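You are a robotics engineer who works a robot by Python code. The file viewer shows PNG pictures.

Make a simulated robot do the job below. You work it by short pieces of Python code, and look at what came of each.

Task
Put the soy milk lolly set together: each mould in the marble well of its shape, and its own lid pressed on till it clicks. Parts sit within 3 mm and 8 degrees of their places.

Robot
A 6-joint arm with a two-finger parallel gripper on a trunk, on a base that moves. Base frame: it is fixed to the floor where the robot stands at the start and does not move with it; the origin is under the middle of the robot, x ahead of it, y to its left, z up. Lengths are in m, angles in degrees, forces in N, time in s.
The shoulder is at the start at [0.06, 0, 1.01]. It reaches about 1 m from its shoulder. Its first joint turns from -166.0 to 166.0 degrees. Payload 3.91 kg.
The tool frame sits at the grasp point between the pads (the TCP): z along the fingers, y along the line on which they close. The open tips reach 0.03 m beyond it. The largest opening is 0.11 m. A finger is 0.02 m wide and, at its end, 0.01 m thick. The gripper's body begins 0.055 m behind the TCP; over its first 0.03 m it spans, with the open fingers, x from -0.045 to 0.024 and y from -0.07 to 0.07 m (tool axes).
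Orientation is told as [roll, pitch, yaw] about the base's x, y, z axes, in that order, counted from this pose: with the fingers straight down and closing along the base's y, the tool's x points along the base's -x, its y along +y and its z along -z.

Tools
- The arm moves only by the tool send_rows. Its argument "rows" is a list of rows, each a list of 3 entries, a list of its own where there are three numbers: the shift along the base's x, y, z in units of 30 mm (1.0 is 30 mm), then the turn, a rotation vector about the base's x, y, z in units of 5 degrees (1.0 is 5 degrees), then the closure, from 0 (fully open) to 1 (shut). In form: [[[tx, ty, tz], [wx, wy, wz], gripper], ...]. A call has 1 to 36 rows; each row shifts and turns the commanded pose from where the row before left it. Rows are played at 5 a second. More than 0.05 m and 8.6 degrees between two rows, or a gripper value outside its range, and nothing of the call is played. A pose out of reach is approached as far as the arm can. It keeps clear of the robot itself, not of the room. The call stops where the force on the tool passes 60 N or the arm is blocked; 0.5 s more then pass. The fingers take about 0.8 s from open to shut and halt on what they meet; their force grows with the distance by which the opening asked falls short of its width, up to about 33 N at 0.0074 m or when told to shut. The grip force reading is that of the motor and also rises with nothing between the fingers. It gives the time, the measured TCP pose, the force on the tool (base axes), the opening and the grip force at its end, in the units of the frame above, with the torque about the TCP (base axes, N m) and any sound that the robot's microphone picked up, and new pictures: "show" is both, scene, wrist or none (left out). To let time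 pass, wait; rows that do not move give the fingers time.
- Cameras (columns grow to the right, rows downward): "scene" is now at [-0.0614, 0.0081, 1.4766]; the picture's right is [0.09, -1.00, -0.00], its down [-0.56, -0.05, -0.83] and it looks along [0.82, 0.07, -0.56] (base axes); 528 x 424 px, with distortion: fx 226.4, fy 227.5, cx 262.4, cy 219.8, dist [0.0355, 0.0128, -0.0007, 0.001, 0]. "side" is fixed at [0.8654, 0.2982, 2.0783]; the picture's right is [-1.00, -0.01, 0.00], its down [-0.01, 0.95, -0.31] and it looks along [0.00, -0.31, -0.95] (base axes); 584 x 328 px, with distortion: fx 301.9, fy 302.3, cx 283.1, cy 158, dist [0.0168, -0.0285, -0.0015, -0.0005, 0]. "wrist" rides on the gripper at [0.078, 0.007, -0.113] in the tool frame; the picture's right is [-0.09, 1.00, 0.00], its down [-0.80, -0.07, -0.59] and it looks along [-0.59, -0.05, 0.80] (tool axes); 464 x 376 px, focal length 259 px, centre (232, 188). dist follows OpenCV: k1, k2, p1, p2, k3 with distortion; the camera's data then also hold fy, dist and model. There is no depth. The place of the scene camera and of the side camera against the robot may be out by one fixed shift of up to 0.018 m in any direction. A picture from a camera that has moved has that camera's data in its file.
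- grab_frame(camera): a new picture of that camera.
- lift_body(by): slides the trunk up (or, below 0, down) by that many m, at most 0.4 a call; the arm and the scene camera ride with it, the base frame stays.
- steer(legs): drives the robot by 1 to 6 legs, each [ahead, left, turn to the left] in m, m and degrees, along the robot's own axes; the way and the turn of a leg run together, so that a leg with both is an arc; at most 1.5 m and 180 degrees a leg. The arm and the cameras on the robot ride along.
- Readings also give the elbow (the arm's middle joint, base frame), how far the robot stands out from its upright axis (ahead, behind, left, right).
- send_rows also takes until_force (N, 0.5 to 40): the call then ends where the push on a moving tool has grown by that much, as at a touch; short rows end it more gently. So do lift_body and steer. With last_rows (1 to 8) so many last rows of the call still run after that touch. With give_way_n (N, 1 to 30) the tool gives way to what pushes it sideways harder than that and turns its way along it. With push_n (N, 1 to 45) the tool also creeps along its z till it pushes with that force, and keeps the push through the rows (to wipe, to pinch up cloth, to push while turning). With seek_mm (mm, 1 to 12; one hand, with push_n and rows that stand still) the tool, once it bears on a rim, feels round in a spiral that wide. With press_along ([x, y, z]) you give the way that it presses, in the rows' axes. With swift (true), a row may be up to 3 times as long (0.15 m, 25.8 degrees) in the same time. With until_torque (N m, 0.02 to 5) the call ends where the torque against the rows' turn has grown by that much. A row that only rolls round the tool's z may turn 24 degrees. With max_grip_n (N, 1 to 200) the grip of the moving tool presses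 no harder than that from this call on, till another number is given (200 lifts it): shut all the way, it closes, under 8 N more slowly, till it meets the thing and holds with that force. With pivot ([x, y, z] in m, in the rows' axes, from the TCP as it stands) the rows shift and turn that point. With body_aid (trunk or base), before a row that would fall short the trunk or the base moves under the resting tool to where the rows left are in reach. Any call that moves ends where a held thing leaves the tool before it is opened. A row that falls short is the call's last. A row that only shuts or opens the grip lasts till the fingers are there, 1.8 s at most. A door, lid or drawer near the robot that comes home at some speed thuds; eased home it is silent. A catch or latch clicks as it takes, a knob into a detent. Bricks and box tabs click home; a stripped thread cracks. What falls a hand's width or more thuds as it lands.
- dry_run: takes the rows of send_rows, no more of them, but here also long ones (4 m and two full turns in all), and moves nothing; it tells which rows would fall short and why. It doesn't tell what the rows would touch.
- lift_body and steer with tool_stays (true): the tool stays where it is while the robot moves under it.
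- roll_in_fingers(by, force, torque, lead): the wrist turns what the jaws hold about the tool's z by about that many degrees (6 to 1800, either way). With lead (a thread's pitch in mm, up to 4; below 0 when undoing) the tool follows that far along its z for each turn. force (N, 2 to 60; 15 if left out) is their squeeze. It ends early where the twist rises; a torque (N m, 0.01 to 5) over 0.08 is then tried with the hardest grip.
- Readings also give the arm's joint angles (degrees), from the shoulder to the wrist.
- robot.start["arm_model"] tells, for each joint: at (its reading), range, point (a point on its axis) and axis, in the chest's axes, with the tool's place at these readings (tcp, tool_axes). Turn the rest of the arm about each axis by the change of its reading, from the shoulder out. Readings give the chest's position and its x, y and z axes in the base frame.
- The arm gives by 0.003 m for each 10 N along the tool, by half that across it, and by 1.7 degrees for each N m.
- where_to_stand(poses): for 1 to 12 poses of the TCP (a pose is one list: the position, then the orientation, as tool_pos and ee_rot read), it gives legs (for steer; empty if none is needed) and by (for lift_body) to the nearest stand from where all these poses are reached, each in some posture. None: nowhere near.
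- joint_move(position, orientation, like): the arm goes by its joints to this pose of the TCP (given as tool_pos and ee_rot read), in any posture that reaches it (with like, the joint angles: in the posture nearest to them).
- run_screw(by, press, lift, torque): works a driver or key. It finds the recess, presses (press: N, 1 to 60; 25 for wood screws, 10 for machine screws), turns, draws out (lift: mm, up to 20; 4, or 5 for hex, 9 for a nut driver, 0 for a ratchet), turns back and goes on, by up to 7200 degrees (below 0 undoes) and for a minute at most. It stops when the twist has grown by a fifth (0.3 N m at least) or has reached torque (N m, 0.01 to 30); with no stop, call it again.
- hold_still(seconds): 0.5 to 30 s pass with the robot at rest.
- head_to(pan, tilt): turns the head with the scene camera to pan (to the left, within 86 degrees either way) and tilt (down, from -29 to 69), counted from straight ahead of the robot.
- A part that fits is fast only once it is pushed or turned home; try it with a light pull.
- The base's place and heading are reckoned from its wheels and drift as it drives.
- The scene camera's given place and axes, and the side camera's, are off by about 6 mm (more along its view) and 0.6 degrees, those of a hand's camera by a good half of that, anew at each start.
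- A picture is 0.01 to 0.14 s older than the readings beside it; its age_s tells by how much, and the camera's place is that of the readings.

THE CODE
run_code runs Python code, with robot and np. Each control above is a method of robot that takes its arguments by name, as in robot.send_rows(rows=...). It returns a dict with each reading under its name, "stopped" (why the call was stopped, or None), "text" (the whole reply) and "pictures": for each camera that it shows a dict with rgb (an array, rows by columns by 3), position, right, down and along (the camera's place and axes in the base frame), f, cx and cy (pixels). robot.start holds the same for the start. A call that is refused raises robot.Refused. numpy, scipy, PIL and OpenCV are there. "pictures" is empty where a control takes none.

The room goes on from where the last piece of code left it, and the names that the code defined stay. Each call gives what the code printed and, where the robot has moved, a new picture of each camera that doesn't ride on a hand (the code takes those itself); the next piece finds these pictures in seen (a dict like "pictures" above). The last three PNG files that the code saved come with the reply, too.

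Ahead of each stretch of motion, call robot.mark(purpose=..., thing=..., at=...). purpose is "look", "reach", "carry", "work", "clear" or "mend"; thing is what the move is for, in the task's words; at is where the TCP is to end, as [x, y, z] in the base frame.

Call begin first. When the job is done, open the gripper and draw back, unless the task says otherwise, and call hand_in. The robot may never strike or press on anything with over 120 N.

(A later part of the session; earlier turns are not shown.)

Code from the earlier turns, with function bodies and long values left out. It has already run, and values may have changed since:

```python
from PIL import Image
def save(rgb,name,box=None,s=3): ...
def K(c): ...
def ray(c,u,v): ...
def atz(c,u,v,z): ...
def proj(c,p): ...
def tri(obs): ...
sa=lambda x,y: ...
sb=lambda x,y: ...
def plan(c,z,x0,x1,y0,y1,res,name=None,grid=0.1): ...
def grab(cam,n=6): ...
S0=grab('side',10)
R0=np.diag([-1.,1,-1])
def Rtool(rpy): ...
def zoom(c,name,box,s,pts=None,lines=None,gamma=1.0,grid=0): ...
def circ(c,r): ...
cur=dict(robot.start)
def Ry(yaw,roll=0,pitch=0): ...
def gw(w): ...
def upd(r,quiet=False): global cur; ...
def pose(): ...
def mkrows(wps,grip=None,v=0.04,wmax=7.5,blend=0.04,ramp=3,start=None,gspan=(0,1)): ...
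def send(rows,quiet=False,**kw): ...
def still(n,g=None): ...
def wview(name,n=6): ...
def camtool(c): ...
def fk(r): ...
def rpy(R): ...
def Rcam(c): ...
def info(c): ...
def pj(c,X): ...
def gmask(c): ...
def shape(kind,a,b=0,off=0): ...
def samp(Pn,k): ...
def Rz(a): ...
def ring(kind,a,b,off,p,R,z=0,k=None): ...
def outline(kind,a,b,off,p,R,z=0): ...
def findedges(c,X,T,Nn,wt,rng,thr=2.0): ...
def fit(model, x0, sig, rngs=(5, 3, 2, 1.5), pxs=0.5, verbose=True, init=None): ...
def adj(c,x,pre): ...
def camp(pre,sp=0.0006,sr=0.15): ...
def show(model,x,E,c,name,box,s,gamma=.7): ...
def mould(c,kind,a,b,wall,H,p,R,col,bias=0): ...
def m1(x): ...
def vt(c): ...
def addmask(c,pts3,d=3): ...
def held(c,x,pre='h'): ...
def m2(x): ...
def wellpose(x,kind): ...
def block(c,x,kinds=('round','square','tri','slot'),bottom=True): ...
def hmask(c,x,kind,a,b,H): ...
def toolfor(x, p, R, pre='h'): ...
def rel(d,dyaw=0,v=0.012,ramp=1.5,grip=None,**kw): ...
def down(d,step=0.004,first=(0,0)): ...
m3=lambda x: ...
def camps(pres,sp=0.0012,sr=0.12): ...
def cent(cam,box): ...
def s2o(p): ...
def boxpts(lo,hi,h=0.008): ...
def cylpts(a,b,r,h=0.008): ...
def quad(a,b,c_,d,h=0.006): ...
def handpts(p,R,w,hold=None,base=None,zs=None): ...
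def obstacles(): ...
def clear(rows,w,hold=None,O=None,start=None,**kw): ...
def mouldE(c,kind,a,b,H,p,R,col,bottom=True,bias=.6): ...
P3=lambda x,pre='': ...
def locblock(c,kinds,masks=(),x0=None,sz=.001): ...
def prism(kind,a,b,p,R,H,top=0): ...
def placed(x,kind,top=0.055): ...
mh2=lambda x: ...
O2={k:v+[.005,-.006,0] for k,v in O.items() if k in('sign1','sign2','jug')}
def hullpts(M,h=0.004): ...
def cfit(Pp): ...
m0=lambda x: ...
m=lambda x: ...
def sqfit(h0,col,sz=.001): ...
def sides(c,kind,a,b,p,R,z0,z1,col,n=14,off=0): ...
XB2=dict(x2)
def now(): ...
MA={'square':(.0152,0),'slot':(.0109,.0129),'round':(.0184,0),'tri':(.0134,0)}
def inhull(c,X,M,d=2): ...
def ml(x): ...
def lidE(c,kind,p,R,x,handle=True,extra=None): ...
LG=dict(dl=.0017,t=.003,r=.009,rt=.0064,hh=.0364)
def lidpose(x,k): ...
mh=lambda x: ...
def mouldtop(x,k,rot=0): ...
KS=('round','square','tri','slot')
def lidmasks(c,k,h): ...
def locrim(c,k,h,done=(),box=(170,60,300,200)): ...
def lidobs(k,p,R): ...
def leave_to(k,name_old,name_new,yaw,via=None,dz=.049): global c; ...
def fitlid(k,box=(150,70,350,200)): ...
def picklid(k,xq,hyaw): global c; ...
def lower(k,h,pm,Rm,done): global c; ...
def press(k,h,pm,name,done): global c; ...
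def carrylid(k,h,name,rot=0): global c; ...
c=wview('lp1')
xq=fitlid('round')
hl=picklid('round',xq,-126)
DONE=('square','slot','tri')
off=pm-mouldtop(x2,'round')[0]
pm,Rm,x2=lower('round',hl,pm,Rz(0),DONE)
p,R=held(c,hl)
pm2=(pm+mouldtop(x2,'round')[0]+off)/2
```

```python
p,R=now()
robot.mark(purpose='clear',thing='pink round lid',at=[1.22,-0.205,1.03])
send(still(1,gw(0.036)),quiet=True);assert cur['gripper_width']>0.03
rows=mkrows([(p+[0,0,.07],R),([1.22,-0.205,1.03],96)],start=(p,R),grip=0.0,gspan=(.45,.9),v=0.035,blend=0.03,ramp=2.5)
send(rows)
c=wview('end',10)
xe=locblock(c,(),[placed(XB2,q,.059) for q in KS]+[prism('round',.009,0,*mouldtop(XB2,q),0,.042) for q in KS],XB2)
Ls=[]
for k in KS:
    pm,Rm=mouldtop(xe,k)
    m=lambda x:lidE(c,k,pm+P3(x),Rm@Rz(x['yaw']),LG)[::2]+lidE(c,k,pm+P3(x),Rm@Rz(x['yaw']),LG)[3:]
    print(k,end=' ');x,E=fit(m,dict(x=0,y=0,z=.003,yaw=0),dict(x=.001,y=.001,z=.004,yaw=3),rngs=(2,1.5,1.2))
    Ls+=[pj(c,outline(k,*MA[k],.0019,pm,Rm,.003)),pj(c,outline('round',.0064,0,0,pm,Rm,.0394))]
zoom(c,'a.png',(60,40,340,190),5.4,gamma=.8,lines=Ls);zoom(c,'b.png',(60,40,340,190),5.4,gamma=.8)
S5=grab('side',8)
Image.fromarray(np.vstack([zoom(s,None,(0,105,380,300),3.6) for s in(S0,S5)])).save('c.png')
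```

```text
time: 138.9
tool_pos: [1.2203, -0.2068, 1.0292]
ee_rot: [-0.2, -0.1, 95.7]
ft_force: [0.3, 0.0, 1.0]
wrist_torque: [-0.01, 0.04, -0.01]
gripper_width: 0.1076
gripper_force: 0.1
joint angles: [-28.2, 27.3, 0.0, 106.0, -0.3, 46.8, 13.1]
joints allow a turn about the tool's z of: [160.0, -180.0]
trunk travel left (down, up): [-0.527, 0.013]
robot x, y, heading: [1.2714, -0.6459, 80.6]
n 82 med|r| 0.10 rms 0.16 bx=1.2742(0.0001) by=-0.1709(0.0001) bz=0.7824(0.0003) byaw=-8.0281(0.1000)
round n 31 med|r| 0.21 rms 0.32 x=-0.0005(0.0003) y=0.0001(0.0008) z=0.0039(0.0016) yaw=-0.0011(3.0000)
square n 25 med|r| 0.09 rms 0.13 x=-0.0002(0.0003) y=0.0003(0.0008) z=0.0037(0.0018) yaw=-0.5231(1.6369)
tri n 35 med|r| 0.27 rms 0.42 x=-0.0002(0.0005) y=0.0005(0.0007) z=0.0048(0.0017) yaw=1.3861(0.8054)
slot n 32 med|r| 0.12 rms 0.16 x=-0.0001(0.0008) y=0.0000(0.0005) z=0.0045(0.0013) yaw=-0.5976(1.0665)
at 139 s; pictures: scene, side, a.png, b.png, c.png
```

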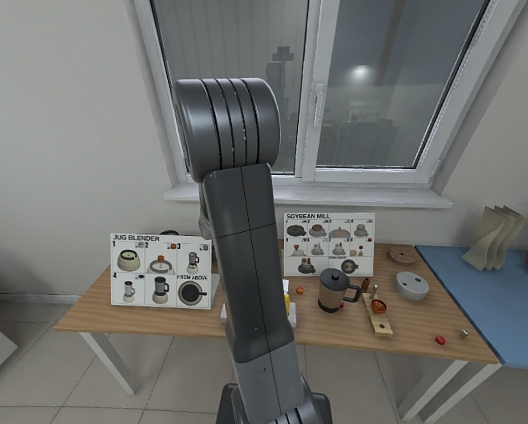

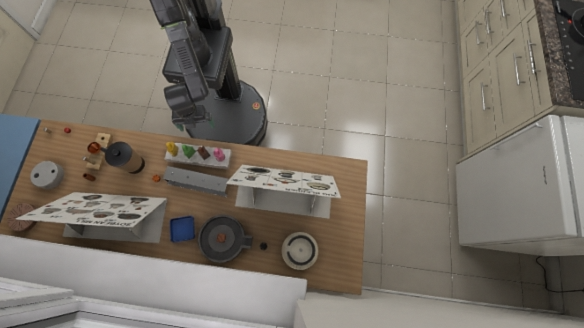

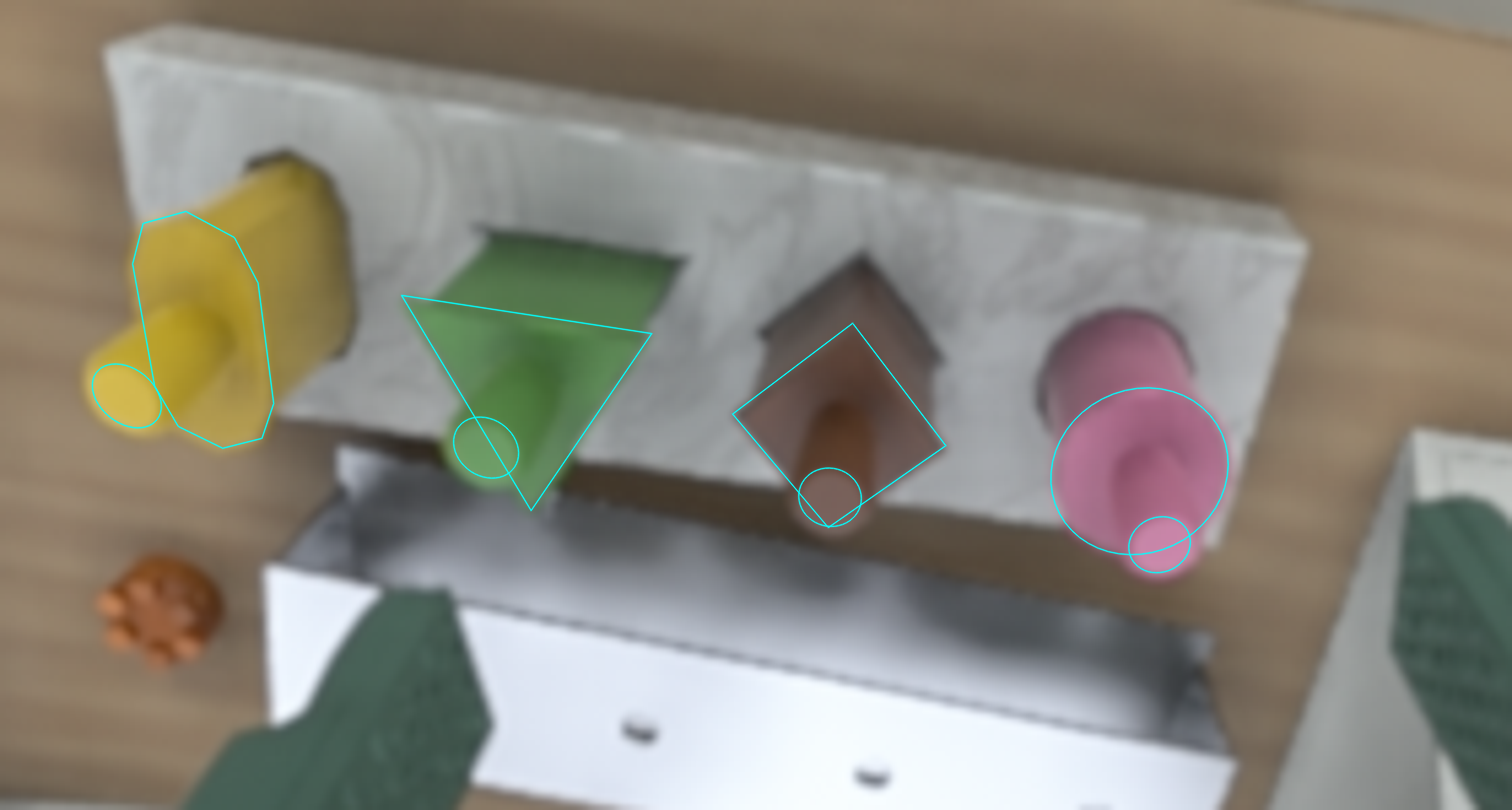

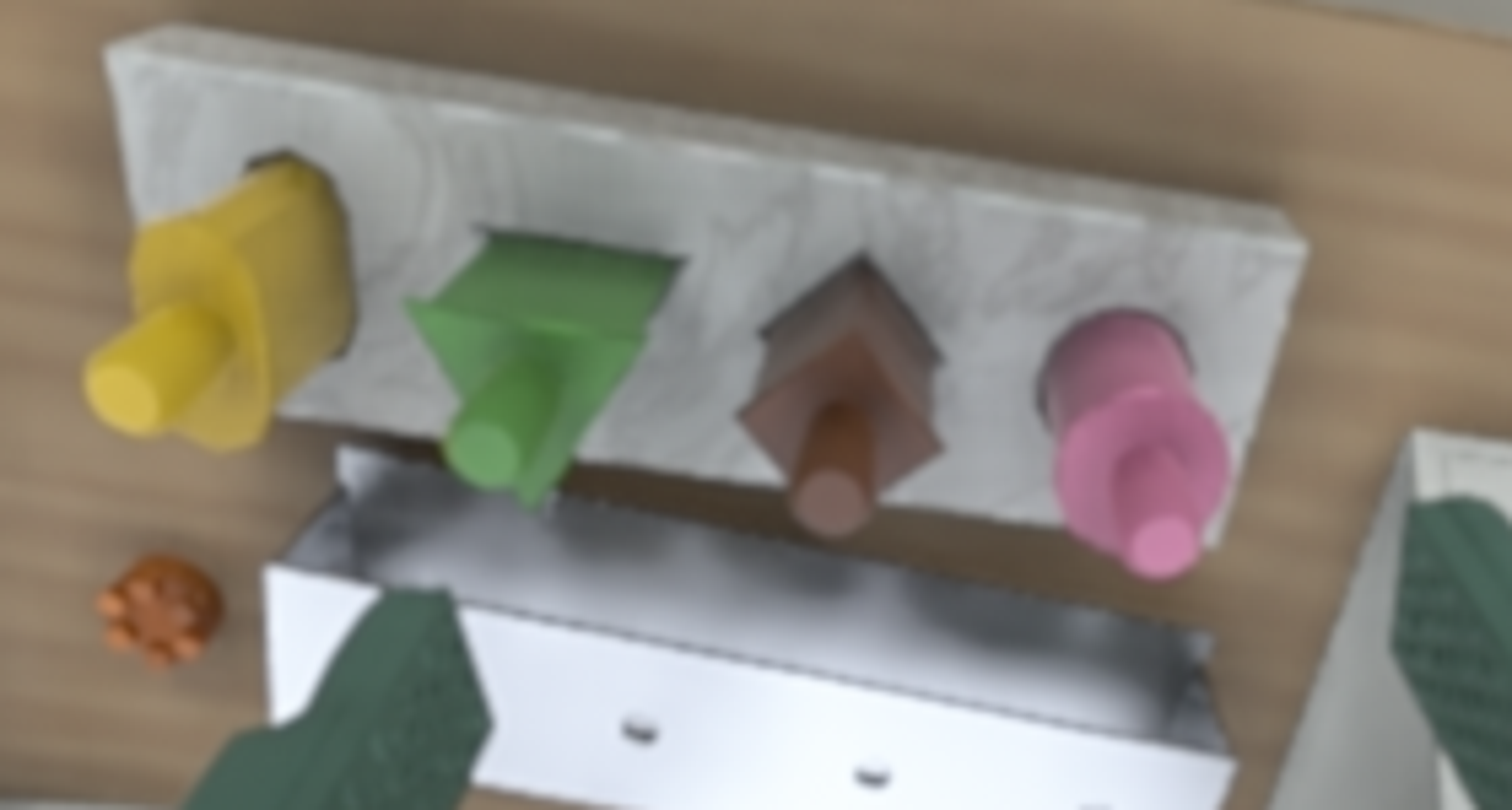

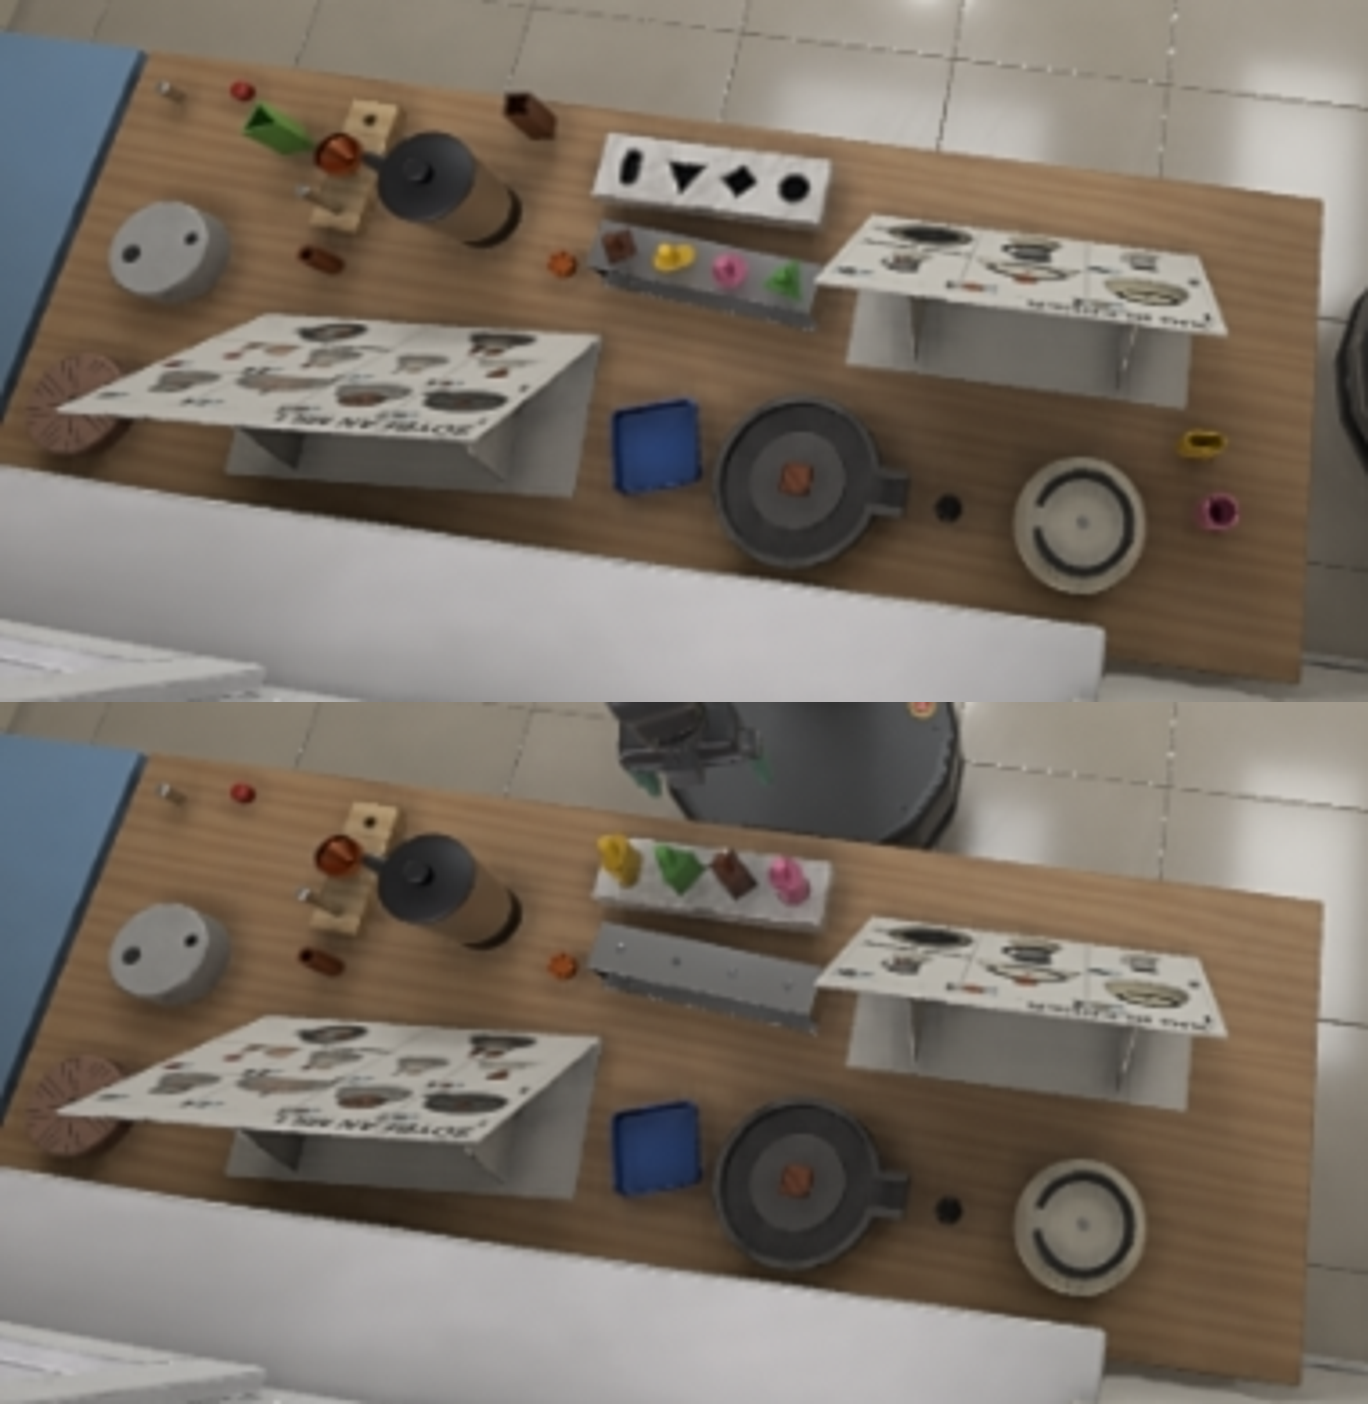

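Request:
hand_in()

```text
Handed in.
```

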